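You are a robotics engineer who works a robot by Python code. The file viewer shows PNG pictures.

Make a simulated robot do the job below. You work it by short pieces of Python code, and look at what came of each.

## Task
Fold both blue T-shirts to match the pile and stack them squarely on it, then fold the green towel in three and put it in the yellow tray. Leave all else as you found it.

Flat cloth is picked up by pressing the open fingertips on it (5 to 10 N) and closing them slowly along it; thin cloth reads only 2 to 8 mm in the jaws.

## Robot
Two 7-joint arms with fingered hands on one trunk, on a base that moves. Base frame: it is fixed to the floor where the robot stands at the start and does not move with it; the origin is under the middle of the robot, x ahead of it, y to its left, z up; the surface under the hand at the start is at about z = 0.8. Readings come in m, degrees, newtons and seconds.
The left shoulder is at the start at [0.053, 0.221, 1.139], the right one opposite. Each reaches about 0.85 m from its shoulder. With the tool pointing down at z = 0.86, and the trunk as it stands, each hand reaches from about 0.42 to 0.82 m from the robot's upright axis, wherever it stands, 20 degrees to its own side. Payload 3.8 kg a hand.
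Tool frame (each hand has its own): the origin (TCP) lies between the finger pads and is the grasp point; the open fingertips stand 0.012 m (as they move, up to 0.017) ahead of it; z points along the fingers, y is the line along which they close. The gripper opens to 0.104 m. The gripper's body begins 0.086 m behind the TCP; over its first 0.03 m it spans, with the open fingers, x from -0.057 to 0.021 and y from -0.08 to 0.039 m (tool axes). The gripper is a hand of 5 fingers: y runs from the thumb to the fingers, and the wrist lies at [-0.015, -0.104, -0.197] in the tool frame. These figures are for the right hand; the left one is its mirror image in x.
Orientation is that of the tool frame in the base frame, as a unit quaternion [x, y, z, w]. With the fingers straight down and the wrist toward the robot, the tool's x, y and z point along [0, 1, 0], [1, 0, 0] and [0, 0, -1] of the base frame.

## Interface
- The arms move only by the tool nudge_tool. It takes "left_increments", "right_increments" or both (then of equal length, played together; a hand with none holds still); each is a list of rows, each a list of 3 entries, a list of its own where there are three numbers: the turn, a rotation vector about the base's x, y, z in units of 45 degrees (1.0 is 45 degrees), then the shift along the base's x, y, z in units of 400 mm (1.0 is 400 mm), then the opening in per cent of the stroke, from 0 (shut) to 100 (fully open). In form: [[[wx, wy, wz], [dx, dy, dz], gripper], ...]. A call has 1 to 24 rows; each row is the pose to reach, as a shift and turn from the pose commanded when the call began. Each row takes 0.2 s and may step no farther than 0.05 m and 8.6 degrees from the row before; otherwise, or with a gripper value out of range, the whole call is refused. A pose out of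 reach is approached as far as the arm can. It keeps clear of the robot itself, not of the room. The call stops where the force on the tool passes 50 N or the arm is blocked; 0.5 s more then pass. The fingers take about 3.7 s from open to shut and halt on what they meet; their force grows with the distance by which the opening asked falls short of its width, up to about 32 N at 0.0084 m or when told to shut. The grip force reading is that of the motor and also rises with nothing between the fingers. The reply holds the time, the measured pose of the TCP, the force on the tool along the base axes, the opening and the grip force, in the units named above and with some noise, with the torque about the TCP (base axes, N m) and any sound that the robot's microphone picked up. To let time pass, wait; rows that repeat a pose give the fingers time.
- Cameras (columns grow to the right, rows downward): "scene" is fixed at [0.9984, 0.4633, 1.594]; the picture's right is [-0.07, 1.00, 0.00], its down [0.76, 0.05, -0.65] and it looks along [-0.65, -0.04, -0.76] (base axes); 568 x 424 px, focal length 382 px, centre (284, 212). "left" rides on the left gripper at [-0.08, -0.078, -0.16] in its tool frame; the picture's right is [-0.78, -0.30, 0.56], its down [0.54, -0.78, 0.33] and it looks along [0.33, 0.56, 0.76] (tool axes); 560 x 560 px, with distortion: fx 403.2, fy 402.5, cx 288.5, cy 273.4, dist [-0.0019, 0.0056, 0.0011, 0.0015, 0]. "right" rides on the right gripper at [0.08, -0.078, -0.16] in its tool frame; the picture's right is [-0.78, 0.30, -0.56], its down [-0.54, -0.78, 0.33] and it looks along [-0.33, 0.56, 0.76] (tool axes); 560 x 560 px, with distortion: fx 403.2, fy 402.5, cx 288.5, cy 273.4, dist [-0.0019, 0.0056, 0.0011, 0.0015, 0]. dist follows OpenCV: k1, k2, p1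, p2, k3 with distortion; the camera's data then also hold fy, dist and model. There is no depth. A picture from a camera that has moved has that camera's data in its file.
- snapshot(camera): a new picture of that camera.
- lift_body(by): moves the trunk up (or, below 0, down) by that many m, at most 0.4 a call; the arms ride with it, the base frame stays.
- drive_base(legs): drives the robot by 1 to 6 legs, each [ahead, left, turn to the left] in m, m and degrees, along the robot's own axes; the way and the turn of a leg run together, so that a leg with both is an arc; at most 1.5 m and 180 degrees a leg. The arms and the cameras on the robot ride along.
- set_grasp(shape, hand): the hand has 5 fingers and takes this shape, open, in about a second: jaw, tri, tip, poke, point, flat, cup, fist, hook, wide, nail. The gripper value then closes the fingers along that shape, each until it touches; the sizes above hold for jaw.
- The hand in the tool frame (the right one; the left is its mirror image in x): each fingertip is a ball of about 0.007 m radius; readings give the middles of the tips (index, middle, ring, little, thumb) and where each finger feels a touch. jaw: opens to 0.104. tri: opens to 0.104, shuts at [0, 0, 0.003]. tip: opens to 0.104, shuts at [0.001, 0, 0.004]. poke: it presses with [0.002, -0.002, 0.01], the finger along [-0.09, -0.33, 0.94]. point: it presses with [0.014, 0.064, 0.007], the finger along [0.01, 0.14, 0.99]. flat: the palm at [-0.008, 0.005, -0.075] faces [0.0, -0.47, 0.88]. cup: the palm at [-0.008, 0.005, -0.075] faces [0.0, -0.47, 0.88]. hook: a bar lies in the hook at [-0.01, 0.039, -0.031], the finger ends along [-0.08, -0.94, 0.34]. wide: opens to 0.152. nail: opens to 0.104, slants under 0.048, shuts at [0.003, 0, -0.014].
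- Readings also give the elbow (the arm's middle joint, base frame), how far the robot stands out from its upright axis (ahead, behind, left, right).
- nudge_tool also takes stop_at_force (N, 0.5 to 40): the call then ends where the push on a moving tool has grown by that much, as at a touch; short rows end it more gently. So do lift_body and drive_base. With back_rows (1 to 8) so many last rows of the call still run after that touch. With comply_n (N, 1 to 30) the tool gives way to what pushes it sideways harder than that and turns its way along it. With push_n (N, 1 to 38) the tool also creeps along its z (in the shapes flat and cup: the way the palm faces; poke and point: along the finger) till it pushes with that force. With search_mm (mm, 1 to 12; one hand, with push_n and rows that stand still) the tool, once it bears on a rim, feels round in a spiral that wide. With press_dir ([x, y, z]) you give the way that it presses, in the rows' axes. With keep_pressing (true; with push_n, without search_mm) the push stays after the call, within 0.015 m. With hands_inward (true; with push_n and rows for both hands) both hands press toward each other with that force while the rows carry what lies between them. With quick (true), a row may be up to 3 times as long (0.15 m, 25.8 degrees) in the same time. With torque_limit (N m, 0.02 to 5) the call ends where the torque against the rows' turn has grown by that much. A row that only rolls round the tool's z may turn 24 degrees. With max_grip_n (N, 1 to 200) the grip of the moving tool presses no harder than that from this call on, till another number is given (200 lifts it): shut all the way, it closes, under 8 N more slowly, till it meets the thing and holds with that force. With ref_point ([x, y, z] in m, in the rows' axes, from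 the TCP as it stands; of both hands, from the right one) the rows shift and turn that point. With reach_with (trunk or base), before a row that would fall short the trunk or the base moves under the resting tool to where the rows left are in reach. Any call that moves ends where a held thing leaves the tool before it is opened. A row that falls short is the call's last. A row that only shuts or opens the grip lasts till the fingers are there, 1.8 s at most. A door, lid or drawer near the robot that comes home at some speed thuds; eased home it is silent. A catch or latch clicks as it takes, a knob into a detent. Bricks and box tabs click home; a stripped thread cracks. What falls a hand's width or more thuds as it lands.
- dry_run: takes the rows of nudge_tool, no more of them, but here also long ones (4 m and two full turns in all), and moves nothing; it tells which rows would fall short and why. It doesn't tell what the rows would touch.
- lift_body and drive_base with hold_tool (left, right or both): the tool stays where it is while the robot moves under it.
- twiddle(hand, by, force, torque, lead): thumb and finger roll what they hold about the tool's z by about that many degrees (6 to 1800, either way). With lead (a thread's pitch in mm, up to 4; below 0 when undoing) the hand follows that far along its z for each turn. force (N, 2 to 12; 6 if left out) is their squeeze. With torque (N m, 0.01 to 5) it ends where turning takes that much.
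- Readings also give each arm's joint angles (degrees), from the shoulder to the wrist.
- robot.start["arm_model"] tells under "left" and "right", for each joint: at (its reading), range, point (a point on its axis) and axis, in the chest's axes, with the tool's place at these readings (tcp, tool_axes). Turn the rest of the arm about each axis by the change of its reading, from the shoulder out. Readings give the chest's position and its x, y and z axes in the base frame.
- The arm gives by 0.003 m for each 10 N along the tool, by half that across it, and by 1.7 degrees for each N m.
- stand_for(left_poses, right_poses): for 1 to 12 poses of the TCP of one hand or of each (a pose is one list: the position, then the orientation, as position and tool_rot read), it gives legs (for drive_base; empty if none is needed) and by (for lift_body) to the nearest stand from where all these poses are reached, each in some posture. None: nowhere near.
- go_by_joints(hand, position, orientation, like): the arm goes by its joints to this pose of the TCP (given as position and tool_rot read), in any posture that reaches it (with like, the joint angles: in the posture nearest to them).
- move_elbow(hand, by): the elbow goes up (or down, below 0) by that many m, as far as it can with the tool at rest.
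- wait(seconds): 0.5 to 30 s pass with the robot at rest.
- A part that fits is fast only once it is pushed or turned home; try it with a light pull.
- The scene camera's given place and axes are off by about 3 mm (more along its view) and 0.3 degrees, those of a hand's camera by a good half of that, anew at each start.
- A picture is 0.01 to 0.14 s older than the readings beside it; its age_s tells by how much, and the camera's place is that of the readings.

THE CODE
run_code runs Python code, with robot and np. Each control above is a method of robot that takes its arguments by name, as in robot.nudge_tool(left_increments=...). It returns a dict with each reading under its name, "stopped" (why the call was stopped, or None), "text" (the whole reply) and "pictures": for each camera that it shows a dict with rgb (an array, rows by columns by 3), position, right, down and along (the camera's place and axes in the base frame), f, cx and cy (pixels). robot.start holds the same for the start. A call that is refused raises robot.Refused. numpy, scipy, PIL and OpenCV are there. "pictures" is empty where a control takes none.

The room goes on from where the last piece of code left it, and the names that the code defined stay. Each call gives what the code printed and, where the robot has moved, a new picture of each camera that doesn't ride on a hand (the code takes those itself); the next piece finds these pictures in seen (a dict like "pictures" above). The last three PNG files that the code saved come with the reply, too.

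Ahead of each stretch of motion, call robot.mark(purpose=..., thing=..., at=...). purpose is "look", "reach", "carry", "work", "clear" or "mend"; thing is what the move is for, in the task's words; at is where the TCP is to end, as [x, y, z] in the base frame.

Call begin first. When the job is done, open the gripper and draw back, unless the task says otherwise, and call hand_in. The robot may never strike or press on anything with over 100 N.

Request:
begin()

```text
The code runs in /workdir/runs/start0.
clock: 0.0
left_position: [0.3995, 0.4466, 1.0168]
left_tool_rot: [0.708, 0.707, -0.006, -0.001]
left_ft_force: [0.0, 0.0, 0.0]
left_wrist_torque: [0.0, 0.0, 0.0]
left_finger_gap: 0.1036
left_grasp_force: 0.1
left_shape: jaw
left_fingertips: [[-0.0056, 0.058, 0.0032], [0.0106, 0.0592, 0.0054], [0.0283, 0.0592, 0.0003], [0.0431, 0.0559, -0.019], [-0.0001, -0.0586, 0.0019]]
left_joint angles: [1.2, 56.0, 44.0, 122.5, 67.5, -98.4, 7.0]
left_elbow: [0.0551, 0.475, 0.992]
right_position: [0.5137, 0.0473, 0.9757]
right_tool_rot: [0.71, 0.705, -0.003, 0.0]
right_ft_force: [0.0, 0.0, 0.0]
right_wrist_torque: [0.0, 0.0, 0.0]
right_finger_gap: 0.1036
right_grasp_force: 0.1
right_shape: jaw
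right_fingertips: [[0.0061, 0.0584, 0.0033], [-0.0108, 0.0593, 0.0045], [-0.0285, 0.0592, -0.0008], [-0.0422, 0.0571, -0.0189], [0.0005, -0.0593, 0.0024]]
right_joint angles: [96.6, 18.3, -82.4, 101.2, -126.9, 91.8, -100.0]
right_elbow: [0.339, -0.2849, 1.1331]
trunk travel left (down, up): [-0.218, 0.239]
robot x, y, heading: [0.0003, 0.0006, 0.0]
stands out: [0.59, 0.38, 0.54, 0.36]
chest position: [0.0136, 0.0001, 1.145]
chest axes: [[0.9887, -0.0001, -0.1496], [0.0001, 1.0, -0.0001], [0.1496, 0.0001, 0.9887]]
at 0 s; pictures: scene
```

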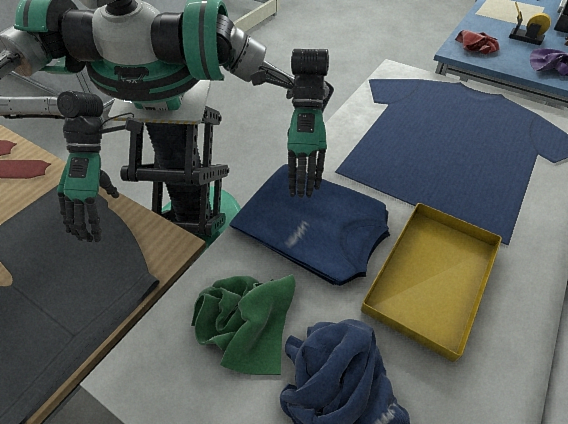

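```python
from PIL import Image
import cv2, json
print(robot.start.keys())
print(robot.start['text'])
print(robot.start['arm_model'])
s=robot.snapshot(camera='scene')
p=s['pictures']['scene']
print({k:v for k,v in p.items() if k!='rgb'})
Image.fromarray(p['rgb']).resize((1704,1272),Image.LANCZOS).save('scene.png')
for c in ['left','right']:
    s=robot.snapshot(camera=c)
    p=s['pictures'][c]
    print({k:v for k,v in p.items() if k!='rgb'})
    Image.fromarray(p['rgb']).resize((1120,1120),Image.LANCZOS).save(c+'.png')
print([m for m in dir(robot) if not m.startswith('_')])
```

```text
dict_keys(['stopped', 'text', 'clock', 'left_position', 'left_tool_rot', 'left_ft_force', 'left_wrist_torque', 'left_finger_gap', 'left_grasp_force', 'left_shape', 'left_fingertips', 'left_joint angles', 'left_elbow', 'right_position', 'right_tool_rot', 'right_ft_force', 'right_wrist_torque', 'right_finger_gap', 'right_grasp_force', 'right_shape', 'right_fingertips', 'right_joint angles', 'right_elbow', 'trunk travel left (down, up)', 'robot x, y, heading', 'stands out', 'chest position', 'chest axes', 'pictures', 'arm_model'])
clock: 0.0
left_position: [0.3995, 0.4466, 1.0168]
left_tool_rot: [0.708, 0.707, -0.006, -0.001]
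left_ft_force: [0.0, 0.0, 0.0]
left_wrist_torque: [0.0, 0.0, 0.0]
left_finger_gap: 0.1036
left_grasp_force: 0.1
left_shape: jaw
left_fingertips: [[-0.0056, 0.058, 0.0032], [0.0106, 0.0592, 0.0054], [0.0283, 0.0592, 0.0003], [0.0431, 0.0559, -0.019], [-0.0001, -0.0586, 0.0019]]
left_joint angles: [1.2, 56.0, 44.0, 122.5, 67.5, -98.4, 7.0]
left_elbow: [0.0551, 0.475, 0.992]
right_position: [0.5137, 0.0473, 0.9757]
right_tool_rot: [0.71, 0.705, -0.003, 0.0]
right_ft_force: [0.0, 0.0, 0.0]
right_wrist_torque: [0.0, 0.0, 0.0]
right_finger_gap: 0.1036
right_grasp_force: 0.1
right_shape: jaw
right_fingertips: [[0.0061, 0.0584, 0.0033], [-0.0108, 0.0593, 0.0045], [-0.0285, 0.0592, -0.0008], [-0.0422, 0.0571, -0.0189], [0.0005, -0.0593, 0.0024]]
right_joint angles: [96.6, 18.3, -82.4, 101.2, -126.9, 91.8, -100.0]
right_elbow: [0.339, -0.2849, 1.1331]
trunk travel left (down, up): [-0.218, 0.239]
robot x, y, heading: [0.0003, 0.0006, 0.0]
stands out: [0.59, 0.38, 0.54, 0.36]
chest position: [0.0136, 0.0001, 1.145]
chest axes: [[0.9887, -0.0001, -0.1496], [0.0001, 1.0, -0.0001], [0.1496, 0.0001, 0.9887]]
{'left': {'at': [1.17, 56.03, 44.03, 122.5, 67.49, -98.36, 7.04], 'range': [[-66.0, 170.0], [-23.0, 147.0], [-147.0, 147.0], [2.0, 144.0], [-164.0, 164.0], [-115.0, 115.0], [-172.0, 172.0]], 'point': [[0.0397, 0.1519, 0.0002], [0.0397, 0.221, 0.0003], [0.0407, 0.2936, -0.0487], [0.064, 0.4747, -0.1454], [0.1374, 0.4891, -0.0661], [0.269, 0.4628, 0.1121], [0.3079, 0.4625, 0.0732]], 'axis': [[0.0, -1.0, -0.0001], [0.9998, 0.0, 0.0207], [-0.0115, -0.8294, 0.5585], [0.7073, -0.4016, -0.5818], [-0.59, 0.1181, -0.7987], [-0.0891, -0.9927, -0.081], [-0.7082, 0.0059, 0.706]], 'slides': [False, False, False, False, False, False, False], 'tcp': [0.4001, 0.4464, -0.0684], 'tool_axes': [[0.0025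, 1.0, -0.0058], [0.9901, -0.0017, 0.1407], [0.1406, -0.0061, -0.99]]}, 'right': {'at': [96.58, 18.34, -82.4, 101.18, -126.95, 91.84, -99.99], 'range': [[-66.0, 170.0], [-23.0, 147.0], [-147.0, 147.0], [2.0, 144.0], [-164.0, 164.0], [-115.0, 115.0], [-172.0, 172.0]], 'point': [[0.0397, -0.1522, 0.0002], [0.0397, -0.2212, 0.0002], [0.1223, -0.2488, 0.0097], [0.3238, -0.2853, 0.037], [0.364, -0.1858, 0.0561], [0.3877, 0.0337, 0.088], [0.4267, 0.0333, 0.0493]], 'axis': [[0.0, -1.0, -0.0001], [0.1149, 0.0001, -0.9934], [0.9429, -0.3147, 0.109], [-0.1552, -0.1256, 0.9799], [0.1062, 0.984, 0.1429], [-0.6917, 0.1764, -0.7004], [0.7106, -0.0072, -0.7036]], 'slides': [False, False, False, False, False, False, False], 'tcp': [0.5195, 0.0472, -0.0922], 'tool_axes': [[0.0072, 1.0, -0.0029], [0.9895, -0.0068, 0.1441], [0.1441, -0.0039, -0.9896]]}}
{'position': array([0.9984, 0.4633, 1.594 ]), 'right': array([-0.0693,  0.9976,  0.    ]), 'down': array([ 0.7593,  0.0528, -0.6486]), 'along': array([-0.647 , -0.045 , -0.7611]), 'f': 381.7, 'cx': 284.0, 'cy': 212.0, 'age_s': 0.109}
{'position': array([0.3229, 0.3679, 1.1787]), 'right': array([-0.3031, -0.7788, -0.5491]), 'down': array([-0.7787,  0.5346, -0.3285]), 'along': array([ 0.5494,  0.3279, -0.7685]), 'f': 403.2, 'cx': 288.5, 'cy': 273.4, 'fy': 402.5, 'dist': array([-0.0019,  0.0056,  0.0011,  0.0015,  0.    ]), 'model': 'radial', 'age_s': 0.037}
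{'position': array([0.4373, 0.1278, 1.137 ]), 'right': array([ 0.2937, -0.7762,  0.5579]), 'down': array([-0.7828, -0.5303, -0.3257]), 'along': array([ 0.5486, -0.3412, -0.7633]), 'f': 403.2, 'cx': 288.5, 'cy': 273.4, 'fy': 402.5, 'dist': array([-0.0019,  0.0056,  0.0011,  0.0015,  0.    ]), 'model': 'radial', 'age_s': 0.051}
['Refused', 'start']
at 0 s; pictures: scene.png, left.png, right.png
```

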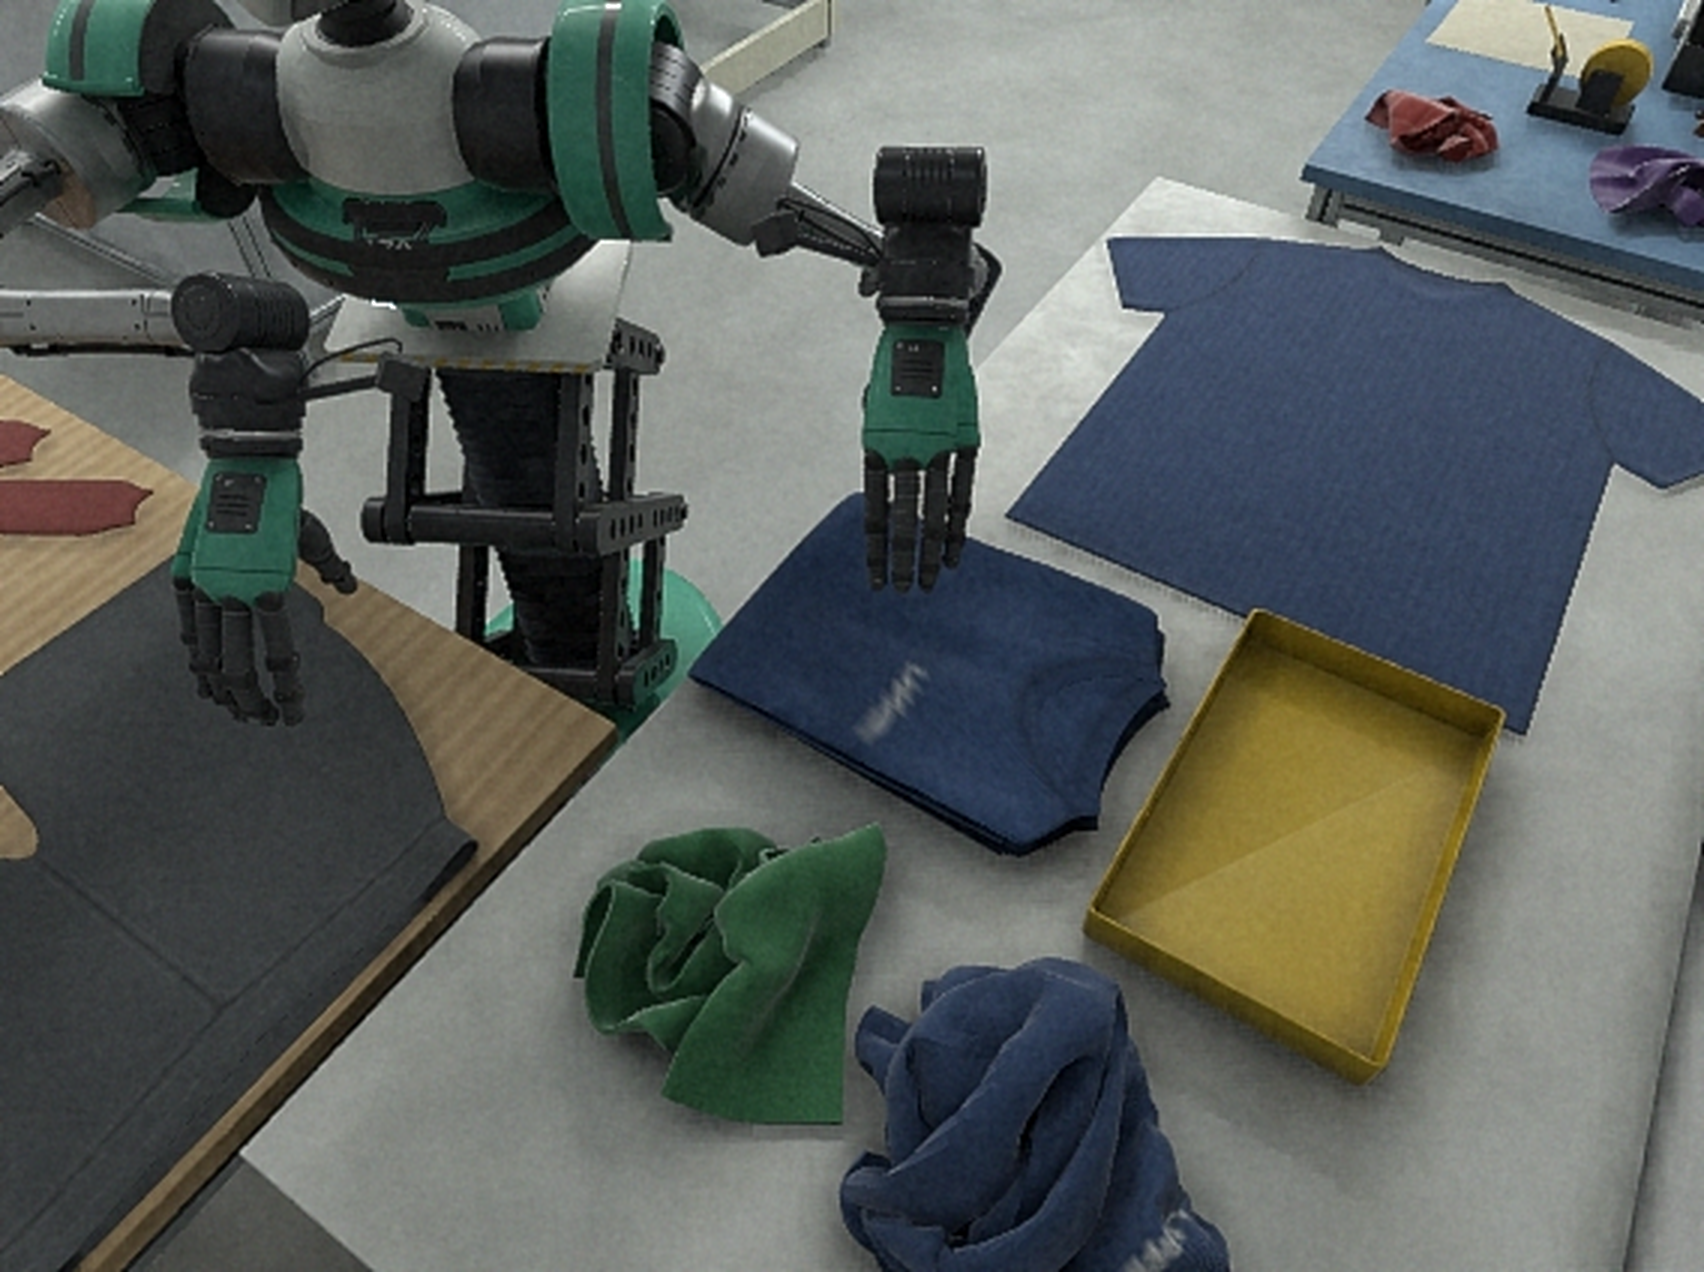

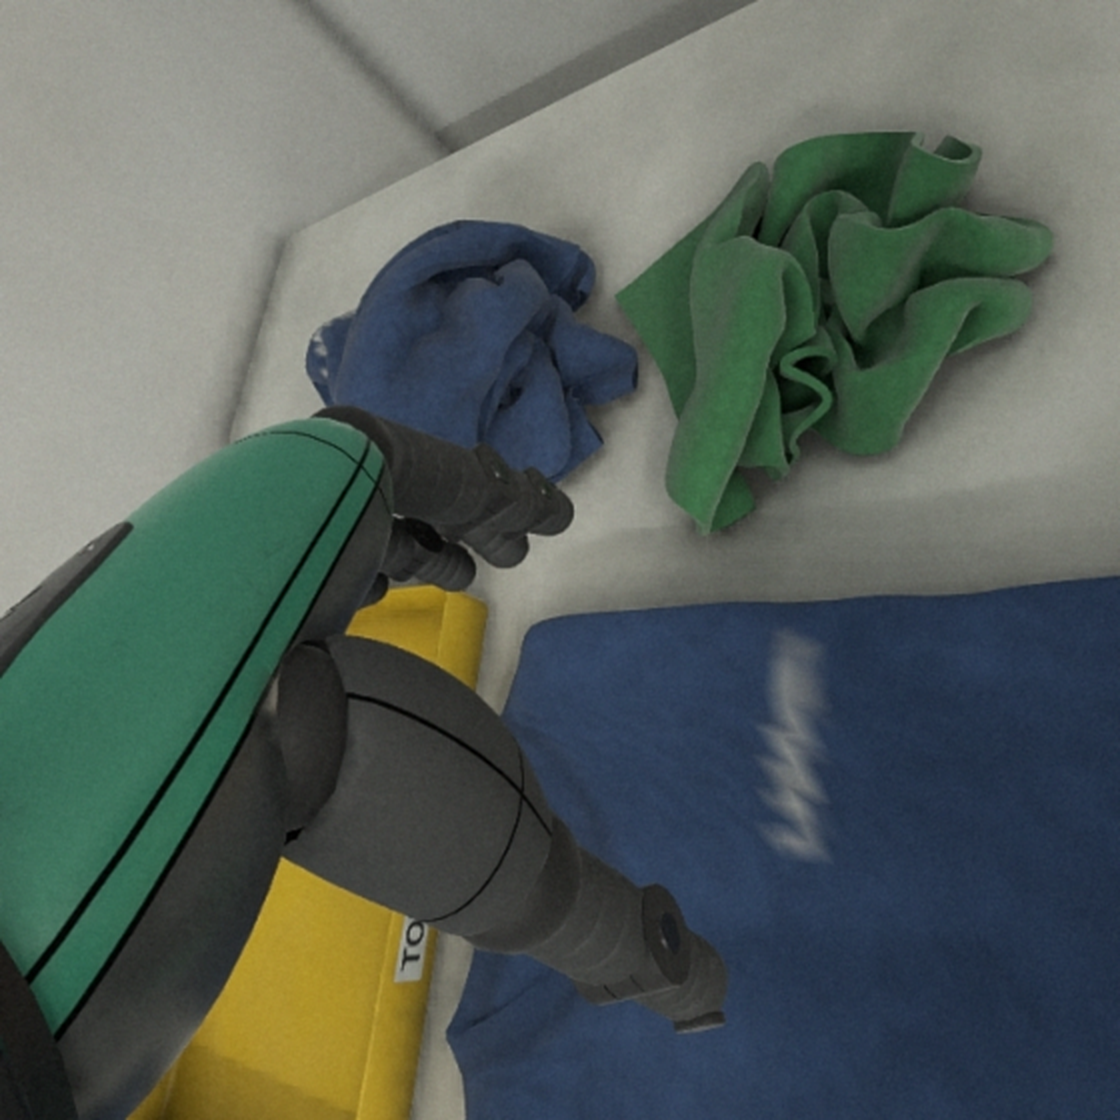

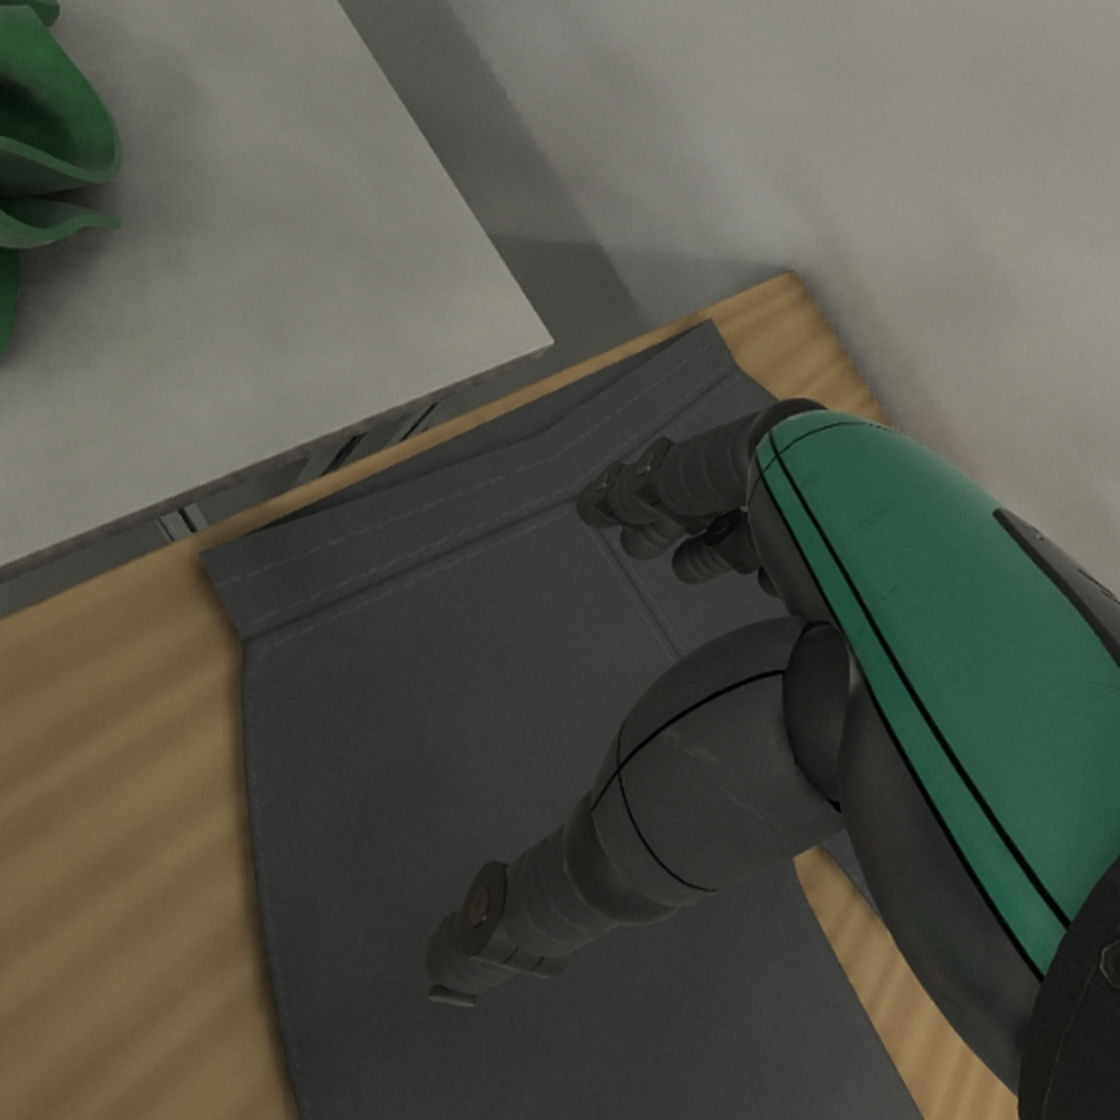

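```python
from scipy.spatial.transform import Rotation as Rot
from PIL import ImageDraw
def avgsnap(cam,n=6):
    ps=[robot.snapshot(camera=cam)['pictures'][cam] for i in range(n)]
    p=dict(ps[-1]); p['rgb']=np.mean([q['rgb'].astype(float) for q in ps],0).round().astype(np.uint8)
    return p
def camR(p): return np.array([p['right'],p['down'],p['along']])
def proj(p,P):
    P=np.asarray(P,float); c=(P-p['position'])@camR(p).T
    x=c[...,0]/c[...,2]; y=c[...,1]/c[...,2]
    if 'dist' in p:
        k1,k2,p1,p2,k3=p['dist']; r2=x*x+y*y; f=1+k1*r2+k2*r2*r2
        x,y=x*f+2*p1*x*y+p2*(r2+2*x*x), y*f+p1*(r2+2*y*y)+2*p2*x*y
    u=p['cx']+p['f']*x; v=p['cy']+p.get('fy',p['f'])*y
    u=np.where(c[...,2]>0.02,u,-1e4)
    return np.stack([u,v],-1)
def ray(p,uv):
    x=(uv[0]-p['cx'])/p['f']; y=(uv[1]-p['cy'])/p.get('fy',p['f'])
    if 'dist' in p:
        K=np.eye(3); x,y=cv2.undistortPoints(np.array([[[x,y]]],float),K,np.array(p['dist']))[0,0]
    d=np.array([x,y,1.0])@camR(p); return d/np.linalg.norm(d)
def hit(p,uv,z):
    d=ray(p,uv); return p['position']+d*(z-p['position'][2])/d[2]
def tri(*obs):
    A=np.zeros((3,3));b=np.zeros(3)
    for p,uv in obs:
        d=ray(p,uv);M=np.eye(3)-np.outer(d,d);A+=M;b+=M@p['position']
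    X=np.linalg.solve(A,b)
    return X,[float(np.linalg.norm(np.cross(ray(p,uv),X-p['position']))) for p,uv in obs]
S0=avgsnap('scene',10);L0=avgsnap('left');R0=avgsnap('right')
def s3(u,v): return ((u+.5)/3-.5,(v+.5)/3-.5)
def s2(u,v): return ((u+.5)/2-.5,(v+.5)/2-.5)
print('table corner',tri((S0,s3(241,1153)),(R0,s2(553,342))))
print('towel corner',tri((S0,s3(842,1123)),(L0,s2(616,296))))
print('pile corner',tri((S0,s3(1018,852)),(L0,s2(530,626))))
print('pile neck',tri((S0,s3(1165,685)),(L0,s2(447,1033))))
print('tray corner',tri((S0,s3(1087,912)),(L0,s2(487,602))))
print('trouser corner',tri((S0,s3(476,843)),(R0,s2(199,552))))
Image.fromarray(S0['rgb']).resize((1704,1272),Image.LANCZOS).save('scene.png')
```

```text
table corner (array([0.79603952, 0.04143421, 0.7973951 ]), [0.0023603599744593078, 0.0023603599744592366])
towel corner (array([0.74996212, 0.43722471, 0.79883611]), [0.001405295902660124, 0.001405295902660105])
pile corner (array([0.54912788, 0.56066339, 0.82542497]), [0.0029573998548438492, 0.0029573998548439707])
pile neck (array([0.37569124, 0.6876742 , 0.81869747]), [0.0010135183852260229, 0.0010135183852258802])
tray corner (array([0.59149958, 0.60403029, 0.80890644]), [0.006451221204253927, 0.006451221204254287])
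trouser corner (array([0.56468213, 0.13662605, 0.81174421]), [0.0024383374118412114, 0.002438337411841239])
at 0 s; pictures: scene.png
```

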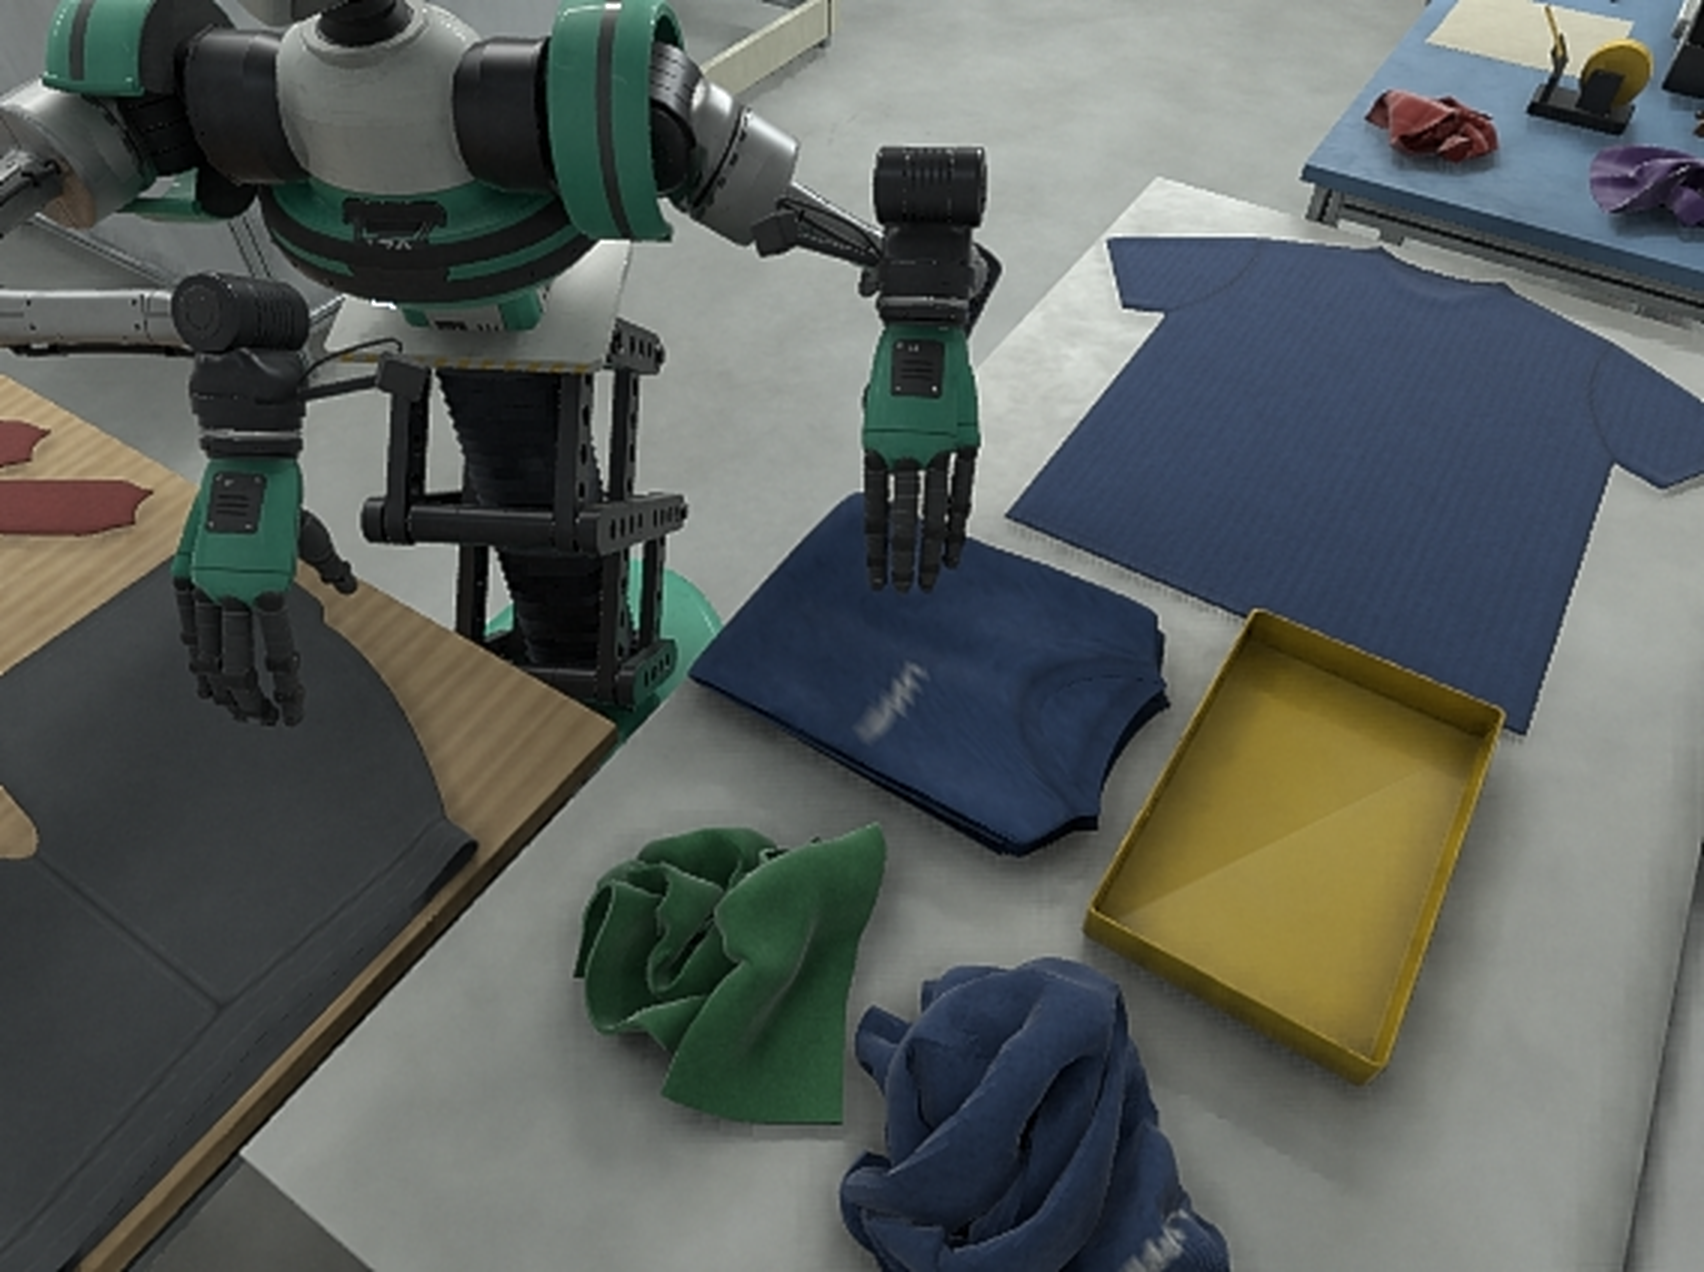

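```python
ZT=0.798
pts={'c0':(241,1153),'e1':(690,690),'c1':(1161,177),'far1':(1620,1272),'far2':(1703,850),'end':(1703,345),'c0b':(368,1270),
'wood_c':(616,725),'wood1':(0,375),'wood2':(75,1270),'bluetab':(1304,167)}
for k,v in pts.items(): print(k,hit(S0,s3(*v),ZT).round(3))
a=hit(S0,s3(241,1153),ZT);b=hit(S0,s3(1161,177),ZT)
e=(b-a)[:2];print(np.linalg.norm(e),np.degrees(np.arctan2(e[1],e[0])))
```

```text
c0 [0.796 0.044 0.798]
e1 [0.393 0.278 0.798]
c1 [-0.545  0.785  0.798]
far1 [0.805 0.927 0.798]
far2 [0.495 1.1   0.798]
end [-0.194  1.375  0.798]
c0b [0.858 0.152 0.798]
wood_c [0.435 0.22  0.798]
wood1 [-0.001 -0.576  0.798]
wood2 [ 0.87  -0.03   0.798]
bluetab [-0.587  0.988  0.798]
1.5319810428907483 151.10163894077579
at 0 s; pictures: none, as the robot has not moved
```

```python
TH=np.radians(61.1)
U=np.array([np.cos(TH),np.sin(TH),0]);V=np.array([-np.sin(TH),np.cos(TH),0]);Z=np.array([0,0,1.])
RT=np.array([U,V,Z]).T
def W(u,v,z=None):
    if z is None: u,v,z=u if v is None else (u,v,ZT)
    return u*U+v*V+z*Z
def T(P): return np.asarray(P)@RT
def ortho(p,ur,vr,z=ZT,res=0.001,grid=0.05,name=None,gain=1.0):
    us=np.arange(ur[1],ur[0],-res);vs=np.arange(vr[1],vr[0],-res)
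    uu,vv=np.meshgrid(us,vs,indexing='ij')
    P=uu[...,None]*U+vv[...,None]*V+z*Z
    m=proj(p,P).astype(np.float32)
    im=cv2.remap(p['rgb'],m[...,0],m[...,1],cv2.INTER_CUBIC)
    if gain!=1.0: im=(255*(im/255.)**(1/gain)).astype(np.uint8)
    I=Image.fromarray(im)
    if grid:
        d=ImageDraw.Draw(I,'RGBA')
        for g in np.arange(np.ceil(ur[0]/grid),ur[1]/grid):
            y=(ur[1]-g*grid)/res; d.line([0,y,I.width,y],fill=(255,255,0,70 if g%2 else 110)); d.text((2,y),'%.2f'%(g*grid),fill=(255,0,0,255))
        for g in np.arange(np.ceil(vr[0]/grid),vr[1]/grid):
            x=(vr[1]-g*grid)/res; d.line([x,0,x,I.height],fill=(255,255,0,70 if g%2 else 110)); d.text((x+2,2),'%.2f'%(g*grid),fill=(255,0,0,255))
    if name: I.save(name)
    return I
ortho(S0,(-0.3,1.35),(-0.9,1.1),res=0.00125,name='map.png',gain=1.2)
ortho(L0,(0.3,1.35),(-0.9,0.2),res=0.001,name='mapL.png',gain=1.2)
ortho(R0,(-0.3,1.),(-1.1,0.),res=0.00125,name='mapR.png',gain=1.2)
```

```text
at 0 s; pictures: map.png, mapL.png, mapR.png
```

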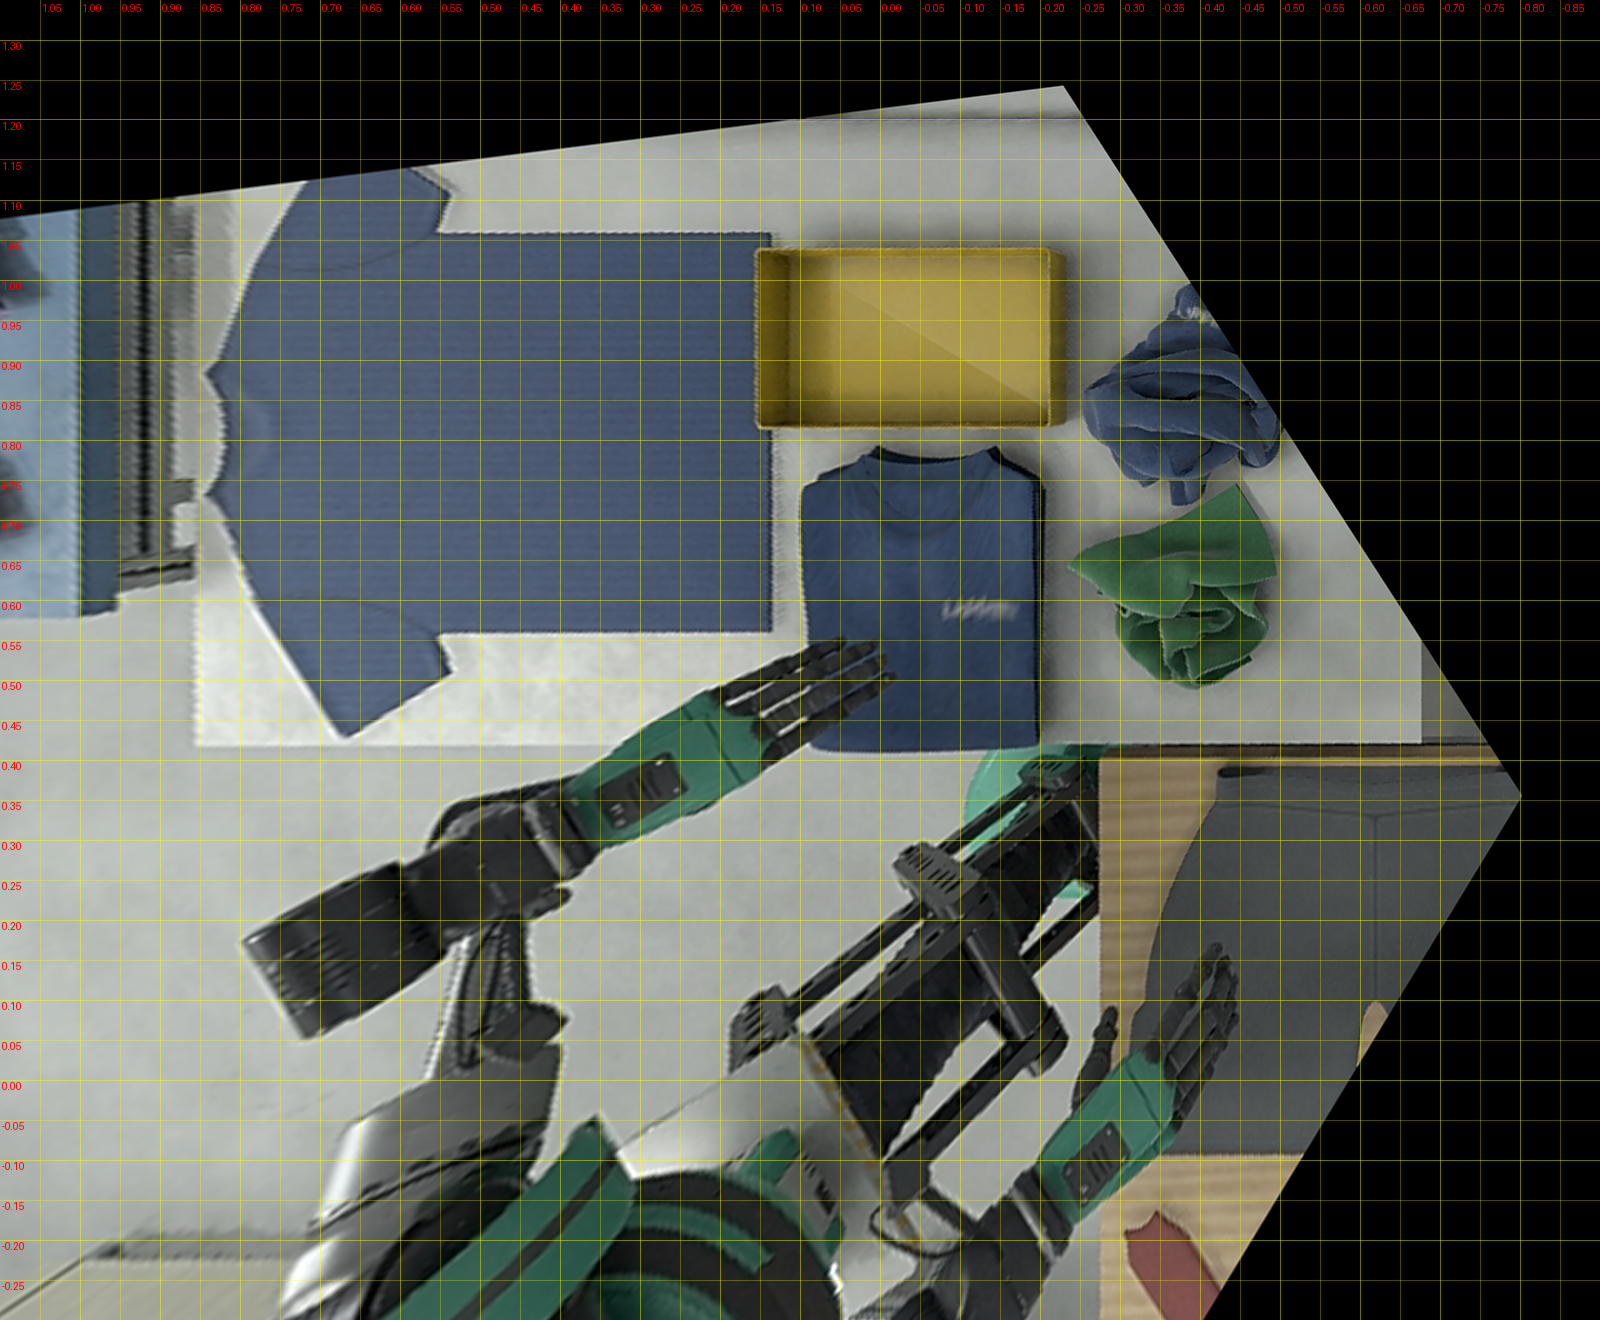

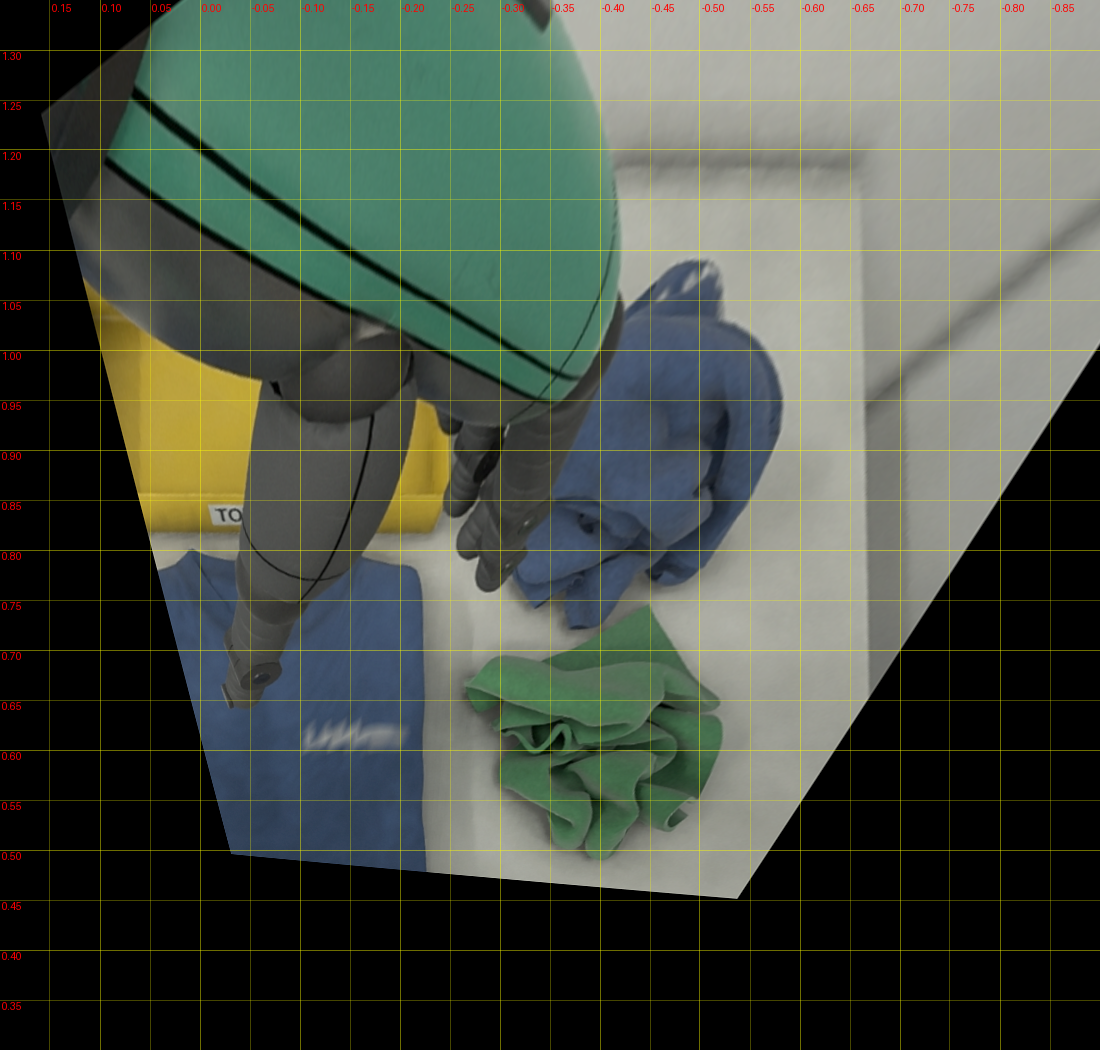

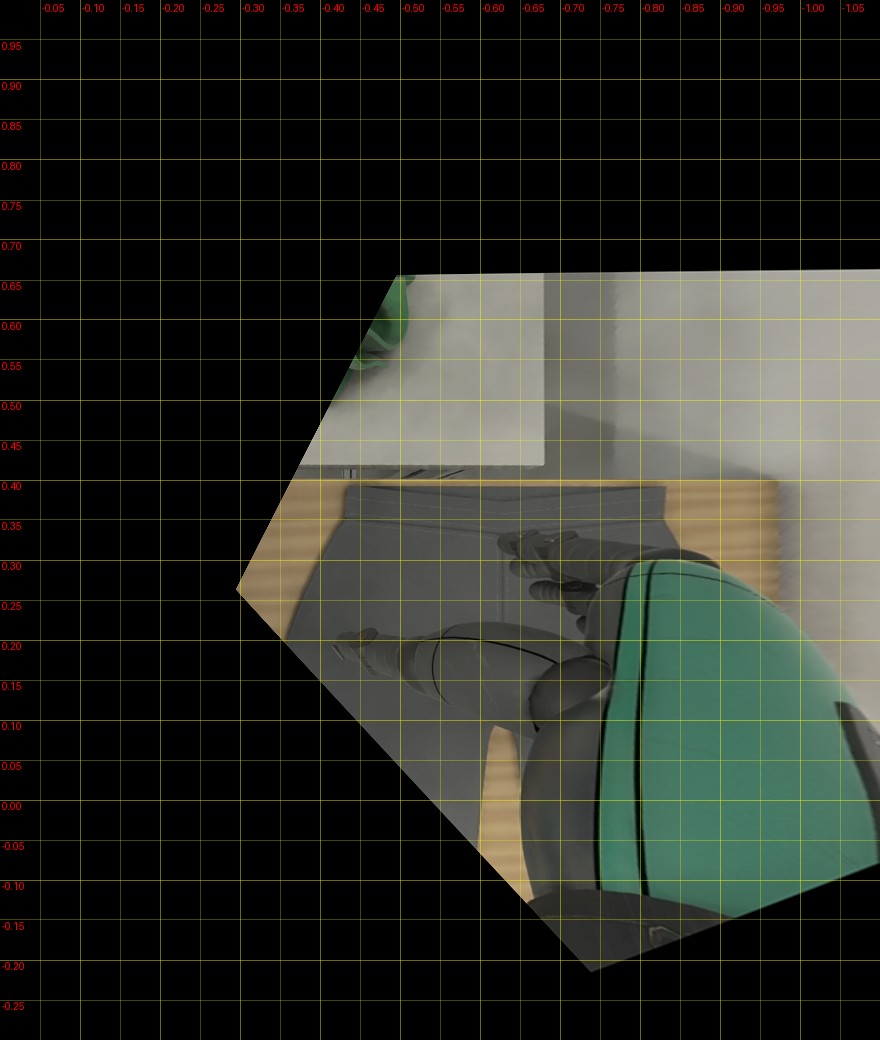

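```python
import time
def hity(p,uv,y):
    d=ray(p,uv); return p['position']+d*(y-p['position'][1])/d[1]
for k,v in {'bar':(490,522),'plate':(462,365),'lowbar':(555,690),'chest':(400,300)}.items(): print(k,hity(S0,s3(*v),0).round(3))
for z in (0.1,0.2,0.3):
    print(z,[np.linalg.norm(hit(S0,s3(*v),z)[:2]).round(3) for v in [(640,562),(690,582),(720,625),(490,625),(510,605)]])
R_DOWN=np.array([[0,1,0],[1,0,0],[0,0,-1.]]).T
def Rt(yaw=0,pitch=0,roll=0):
    # tool orientation; yaw of thumb->fingers line from +u (left positive); pitch>0 tips the fingers away from the wrist; 
    return Rot.from_euler('z',TH+np.radians(yaw)).as_matrix()@Rot.from_euler('y',-np.radians(pitch)).as_matrix()@Rot.from_euler('x',np.radians(roll)).as_matrix()@R_DOWN
def pose(u,v,z,yaw=0,pitch=0,roll=0): return list(map(float,W(u,v,z)))+list(map(float,Rot.from_matrix(Rt(yaw,pitch,roll)).as_quat()))
for u in (0.7,0.9,1.0,1.05,1.1,1.15):
    t=time.time()
    r=robot.stand_for(left_poses=[pose(u,0.66,0.81)],right_poses=[pose(u-0.08,0.16,0.81)])
    print(u,r['text'],time.time()-t)
```

```text
bar [0.112 0.    0.714]
plate [0.063 0.    0.888]
lowbar [0.088 0.    0.381]
chest [0.14  0.    1.014]
0.1 [np.float64(0.424), np.float64(0.388), np.float64(0.317), np.float64(0.36), np.float64(0.381)]
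0.2 [np.float64(0.328), np.float64(0.305), np.float64(0.257), np.float64(0.267), np.float64(0.284)]
0.3 [np.float64(0.237), np.float64(0.233), np.float64(0.217), np.float64(0.18), np.float64(0.189)]
0.7 legs: [[-0.075, 0.3, 0.0]]
by: 0.0 0.234297513961792
0.9 legs: [[-0.075, 0.375, 0.0], [0.0, 0.0, 30.0]]
by: -0.1 0.21768474578857422
1.0 legs: [[-0.075, 0.45, 0.0], [0.0, 0.0, 60.0]]
by: -0.1 0.2087411880493164
1.05 legs: [[-0.225, 0.525, 0.0], [0.0, 0.0, 60.0]]
by: -0.1 0.19882535934448242
1.1 legs: [[-0.225, 0.525, 0.0], [0.0, 0.0, 60.0]]
by: -0.1 0.19376516342163086
1.15 legs: None
by: None 0.1829361915588379
at 0 s; pictures: scene
```

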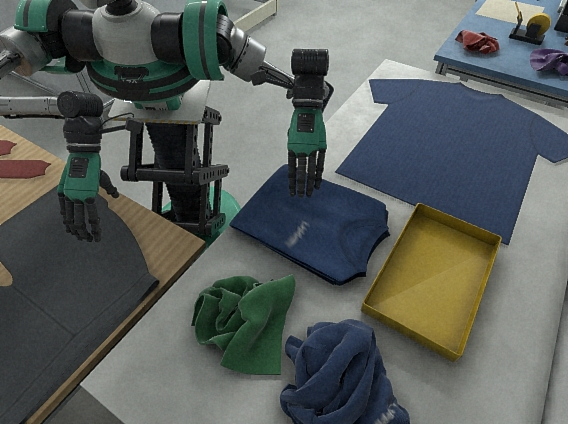

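```python
def legs_end(legs,start=None):
    x,y,h=start if start is not None else (0,0,0)
    for a,l,t in legs:
        hh=np.radians(h); x+=a*np.cos(hh)-l*np.sin(hh); y+=a*np.sin(hh)+l*np.cos(hh); h+=t
    return T([x,y,0])[:2].round(3), round(h-61.1,1)
for u,v in ((1.0,0.2),(1.1,0.2),(1.15,0.2),(1.2,0.2),(1.25,0.2),(1.3,0.2),(0.9,-0.4),(0.6,-0.4),(1.15,0.66)):
  for h in ('left','right'):
    r=robot.stand_for(**{h+'_poses':[pose(u,v,0.81)]})
    print(u,v,h,r['legs'],r['by'],legs_end(r['legs']) if r['legs'] is not None else None)
r=robot.dry_run(left_increments=[[[0,0,0],[0.8,0,-0.5],100]])
print(r['text']);print(r.keys())
```

```text
1.0 0.2 left [[0.0, 0.225, 0.0]] 0.0 (array([0.197, 0.109]), -61.1)
1.0 0.2 right [[-0.075, 0.45, 0.0], [0.0, 0.0, 60.0]] -0.1 (array([0.358, 0.283]), -1.1)
1.1 0.2 left [[0.0, 0.3, 0.0]] -0.1 (array([0.263, 0.145]), -61.1)
1.1 0.2 right [[0.0, 0.375, 0.0], [0.0, 0.0, 90.0]] -0.1 (array([0.328, 0.181]), 28.9)
1.15 0.2 left [[0.0, 0.3, 0.0]] -0.1 (array([0.263, 0.145]), -61.1)
1.15 0.2 right [[-0.15, 0.45, 0.0], [0.0, 0.0, 90.0]] -0.1 (array([0.321, 0.349]), 28.9)
1.2 0.2 left [[-0.075, 0.375, 0.0], [0.0, 0.0, 15.0]] -0.1 (array([0.292, 0.247]), -46.1)
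1.2 0.2 right [[-0.15, 0.45, 0.0], [0.0, 0.0, 90.0]] -0.1 (array([0.321, 0.349]), 28.9)
1.25 0.2 left None None None
1.25 0.2 right None None None
1.3 0.2 left None None None
1.3 0.2 right None None None
0.9 -0.4 left [[0.075, 0.15, 0.0], [0.0, 0.0, -15.0]] -0.2 (array([0.168, 0.007]), -76.1)
0.9 -0.4 right [[0.075, 0.225, 0.0], [0.0, 0.0, 90.0]] -0.1 (array([0.233, 0.043]), 28.9)
0.6 -0.4 left [] -0.1 (array([0., 0.]), -61.1)
0.6 -0.4 right [[0.075, 0.15, 0.0]] -0.2 (array([0.168, 0.007]), -61.1)
1.15 0.66 left [[-0.3, 0.525, 0.0], [0.0, 0.0, 30.0]] -0.1 (array([0.315, 0.516]), -31.1)
1.15 0.66 right None None None
left hand would fall short: row 1 (row 1: the arm is stretched; short by 0.003 m and 0.0 degrees; the last pose is in reach with the trunk moved by -0.1 m; with reach_with the robot looks for a place from which the rows are in reach)
left fingertips at the last pose, as now bent (base frame): [[0.777, 0.44, 0.814], [0.778, 0.457, 0.813], [0.779, 0.474, 0.817], [0.776, 0.489, 0.835], [0.66, 0.447, 0.816]]
dict_keys(['stopped', 'text', 'left hand would fall short', 'left fingertips at the last pose, as now bent (base frame)', 'pictures'])
at 0 s; pictures: scene
```

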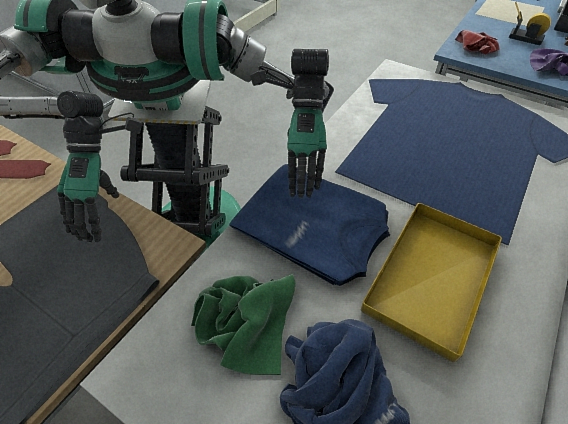

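```python
from scipy.optimize import least_squares
from scipy.spatial.transform import Slerp
AM=robot.start['arm_model']
ST=dict(robot.start)
def upd(r):
    for k,v in r.items():
        if k not in('pictures',): ST[k]=v
    return r
def fk(hand,q,full=False):
    m=AM[hand];R=np.eye(3);t=np.zeros(3);pts=[]
    for i in range(7):
        p=np.array(m['point'][i]);a=np.array(m['axis'][i]);a=a/np.linalg.norm(a)
        pts.append(R@p+t)
        th=np.radians(q[i]-m['at'][i]);K=np.array([[0,-a[2],a[1]],[a[2],0,-a[0]],[-a[1],a[0],0]])
        Ri=np.eye(3)+np.sin(th)*K+(1-np.cos(th))*K@K
        t=R@(p-Ri@p)+t;R=R@Ri
    P=R@np.array(m['tcp'])+t;Rr=R@np.array(m['tool_axes']).T
    return (P,Rr,pts) if full else (P,Rr)
def chest(): return np.array(ST['chest position']),np.array(ST['chest axes']).T
def chest_at(u,v,hd,cp=(0.0136,0,1.145),tilt=8.6):
    Rz=Rot.from_euler('z',TH+np.radians(hd)).as_matrix()
    return W(u,v,0)+Rz@np.array(cp),Rz@Rot.from_euler('y',np.radians(tilt)).as_matrix()
def ik(hand,P,R,ch,q0,wreg=0.0004):
    c,Rc=ch;Pl=Rc.T@(P-c);Rl=Rc.T@R;rg=np.array(AM[hand]['range'])
    def f(q):
        p,r=fk(hand,q);E=Rl@r.T
        return np.r_[(p-Pl)*10,Rot.from_matrix(E).as_rotvec()*2,wreg*(q-q0)*0.3]
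    s=least_squares(f,np.clip(q0,rg[:,0]+3.1,rg[:,1]-3.1),bounds=(rg[:,0]+3,rg[:,1]-3),max_nfev=60)
    r=f(s.x);el=Rc@fk(hand,s.x,True)[2][3]+c
    return s.x,np.linalg.norm(r[:3])/10,np.degrees(np.linalg.norm(r[3:6])/2),el
def cur(hand): return np.array(ST[hand+'_position']),Rot.from_quat(ST[hand+'_tool_rot']).as_matrix()
def ypr(R):
    M=Rot.from_euler('z',-TH).as_matrix()@R@R_DOWN.T
    y,p,r=Rot.from_matrix(M).as_euler('ZYX',degrees=True);return np.array([y,-p,r]).round(1)
def base():
    x,y,h=ST['robot x, y, heading'];t=T([x,y,0]);return t[0],t[1],h-61.1
def show(r=None):
    if r is not None: print('stopped:',r.get('stopped'),[ (k,v) for k,v in r.items() if k not in KNOWN])
    print('t',ST['clock'],'base',np.round(base(),3),'trunk',ST['trunk travel left (down, up)'],'out',ST['stands out'])
    for h in('left','right'):
        P,R=cur(h);print(h,T(P).round(3),ypr(R),'F',T(ST[h+'_ft_force']).round(1),'gap',ST[h+'_finger_gap'],'gf',ST[h+'_grasp_force'],'q',np.round(ST[h+'_joint angles']).astype(int),'el',T(ST[h+'_elbow']).round(2))
KNOWN=set(robot.start.keys())
def drive_leg(u,v,hd):
    u0,v0,h0=base();d=np.array([u-u0,v-v0]);a=np.radians(h0);d=np.array([[np.cos(a),np.sin(a)],[-np.sin(a),np.cos(a)]])@d
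    th=np.radians(hd-h0)
    if abs(th)>1e-4:
        Vm=np.array([[np.sin(th),-(1-np.cos(th))],[1-np.cos(th),np.sin(th)]])/th;d=np.linalg.solve(Vm,d)
    return [float(d[0]),float(d[1]),float(hd-h0)]
show()
for h in('left','right'):
    P,R=fk(h,ST[h+'_joint angles']);c,Rc=chest();print(Rc@P+c,ST[h+'_position'])
    pts=fk(h,ST[h+'_joint angles'],True)[2];print(np.linalg.norm(pts[3]-pts[1]),np.linalg.norm(pts[5]-pts[3]))
# postures for the right arm
rng=np.random.default_rng(0)
ch=chest_at(-0.08,0.41,0)
for h,P in (('right',W(0.575,0.165,0.805)),('left',W(0.46,0.655,0.805))):
    print(h)
    for i in range(14):
        rg=np.array(AM[h]['range']);q0=rg[:,0]+(rg[:,1]-rg[:,0])*rng.random(7)
        if i==0:q0=np.array(ST[h+'_joint angles'])
        q,e,ea,el=ik(h,P,Rt(),ch,q0)
        if e<0.002 and ea<1:print(i,q.round(0),T(el).round(2))
```

```text
t 0.0 base [ 1.00e-03  0.00e+00 -6.11e+01] trunk [-0.218, 0.239] out [0.59, 0.38, 0.54, 0.36]
left [ 0.584 -0.134  1.017] [-61.2  -0.6  -0.4] F [0. 0. 0.] gap 0.1036 gf 0.1 q [  1  56  44 122  68 -98   7] el [0.44 0.18 0.99]
right [ 0.29  -0.427  0.976] [-61.5  -0.2  -0.2] F [0. 0. 0.] gap 0.1036 gf 0.1 q [  97   18  -82  101 -127   92 -100] el [-0.09 -0.43  1.13]
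[0.39890093 0.4463145  1.01730005] [0.3995, 0.4466, 1.0168]
0.2935688537476426 0.329352183035274
[0.51304763 0.04780224 0.9762254 ] [0.5137, 0.0473, 0.9757]
0.2935572516562996 0.32931020498095837
right
0 [  82.   46.  -88.   79. -126.   49. -134.] [ 0.19 -0.    1.08]
6 [  66.   43.  -63.   79. -135.   57. -143.] [0.17 0.01 1.02]
7 [  97.   44. -110.   79. -118.   41. -127.] [0.2  0.   1.12]
8 [ 100.   44. -115.   79. -116.   39. -126.] [0.2  0.01 1.13]
9 [ 41.  10.  -4.  79.  10. -74.   2.] [0.15 0.14 0.91]
10 [ 61.  41. -56.  79.  42. -59.  34.] [0.17 0.01 1.01]
11 [ 111.   38. -134.   79. -109.   30. -120.] [0.22 0.03 1.17]
left
0 [ 22.  29. -12. 109.  21. -79.  19.] [0.06 0.77 0.89]
2 [ 29.  45. -27. 109.  30. -72.  34.] [0.07 0.83 0.95]
3 [ 20.   4.   4. 109.   5. -84.  -2.] [0.06 0.65 0.86]
5 [ 24.  36. -18. 109.  25. -76.  26.] [0.06 0.79 0.91]
6 [  25.   38.  -20.  109. -154.   75. -152.] [0.07 0.8  0.92]
8 [ 21.  24.  -9. 109.  18. -80.  16.] [0.06 0.75 0.88]
10 [ 123.   52. -144.  109. -134.   37.  -95.] [0.16 0.85 1.2 ]
12 [-60. 126.  41. 109.  46. -39.  81.] [0.16 0.86 1.19]
at 0 s; pictures: none, as the robot has not moved
```

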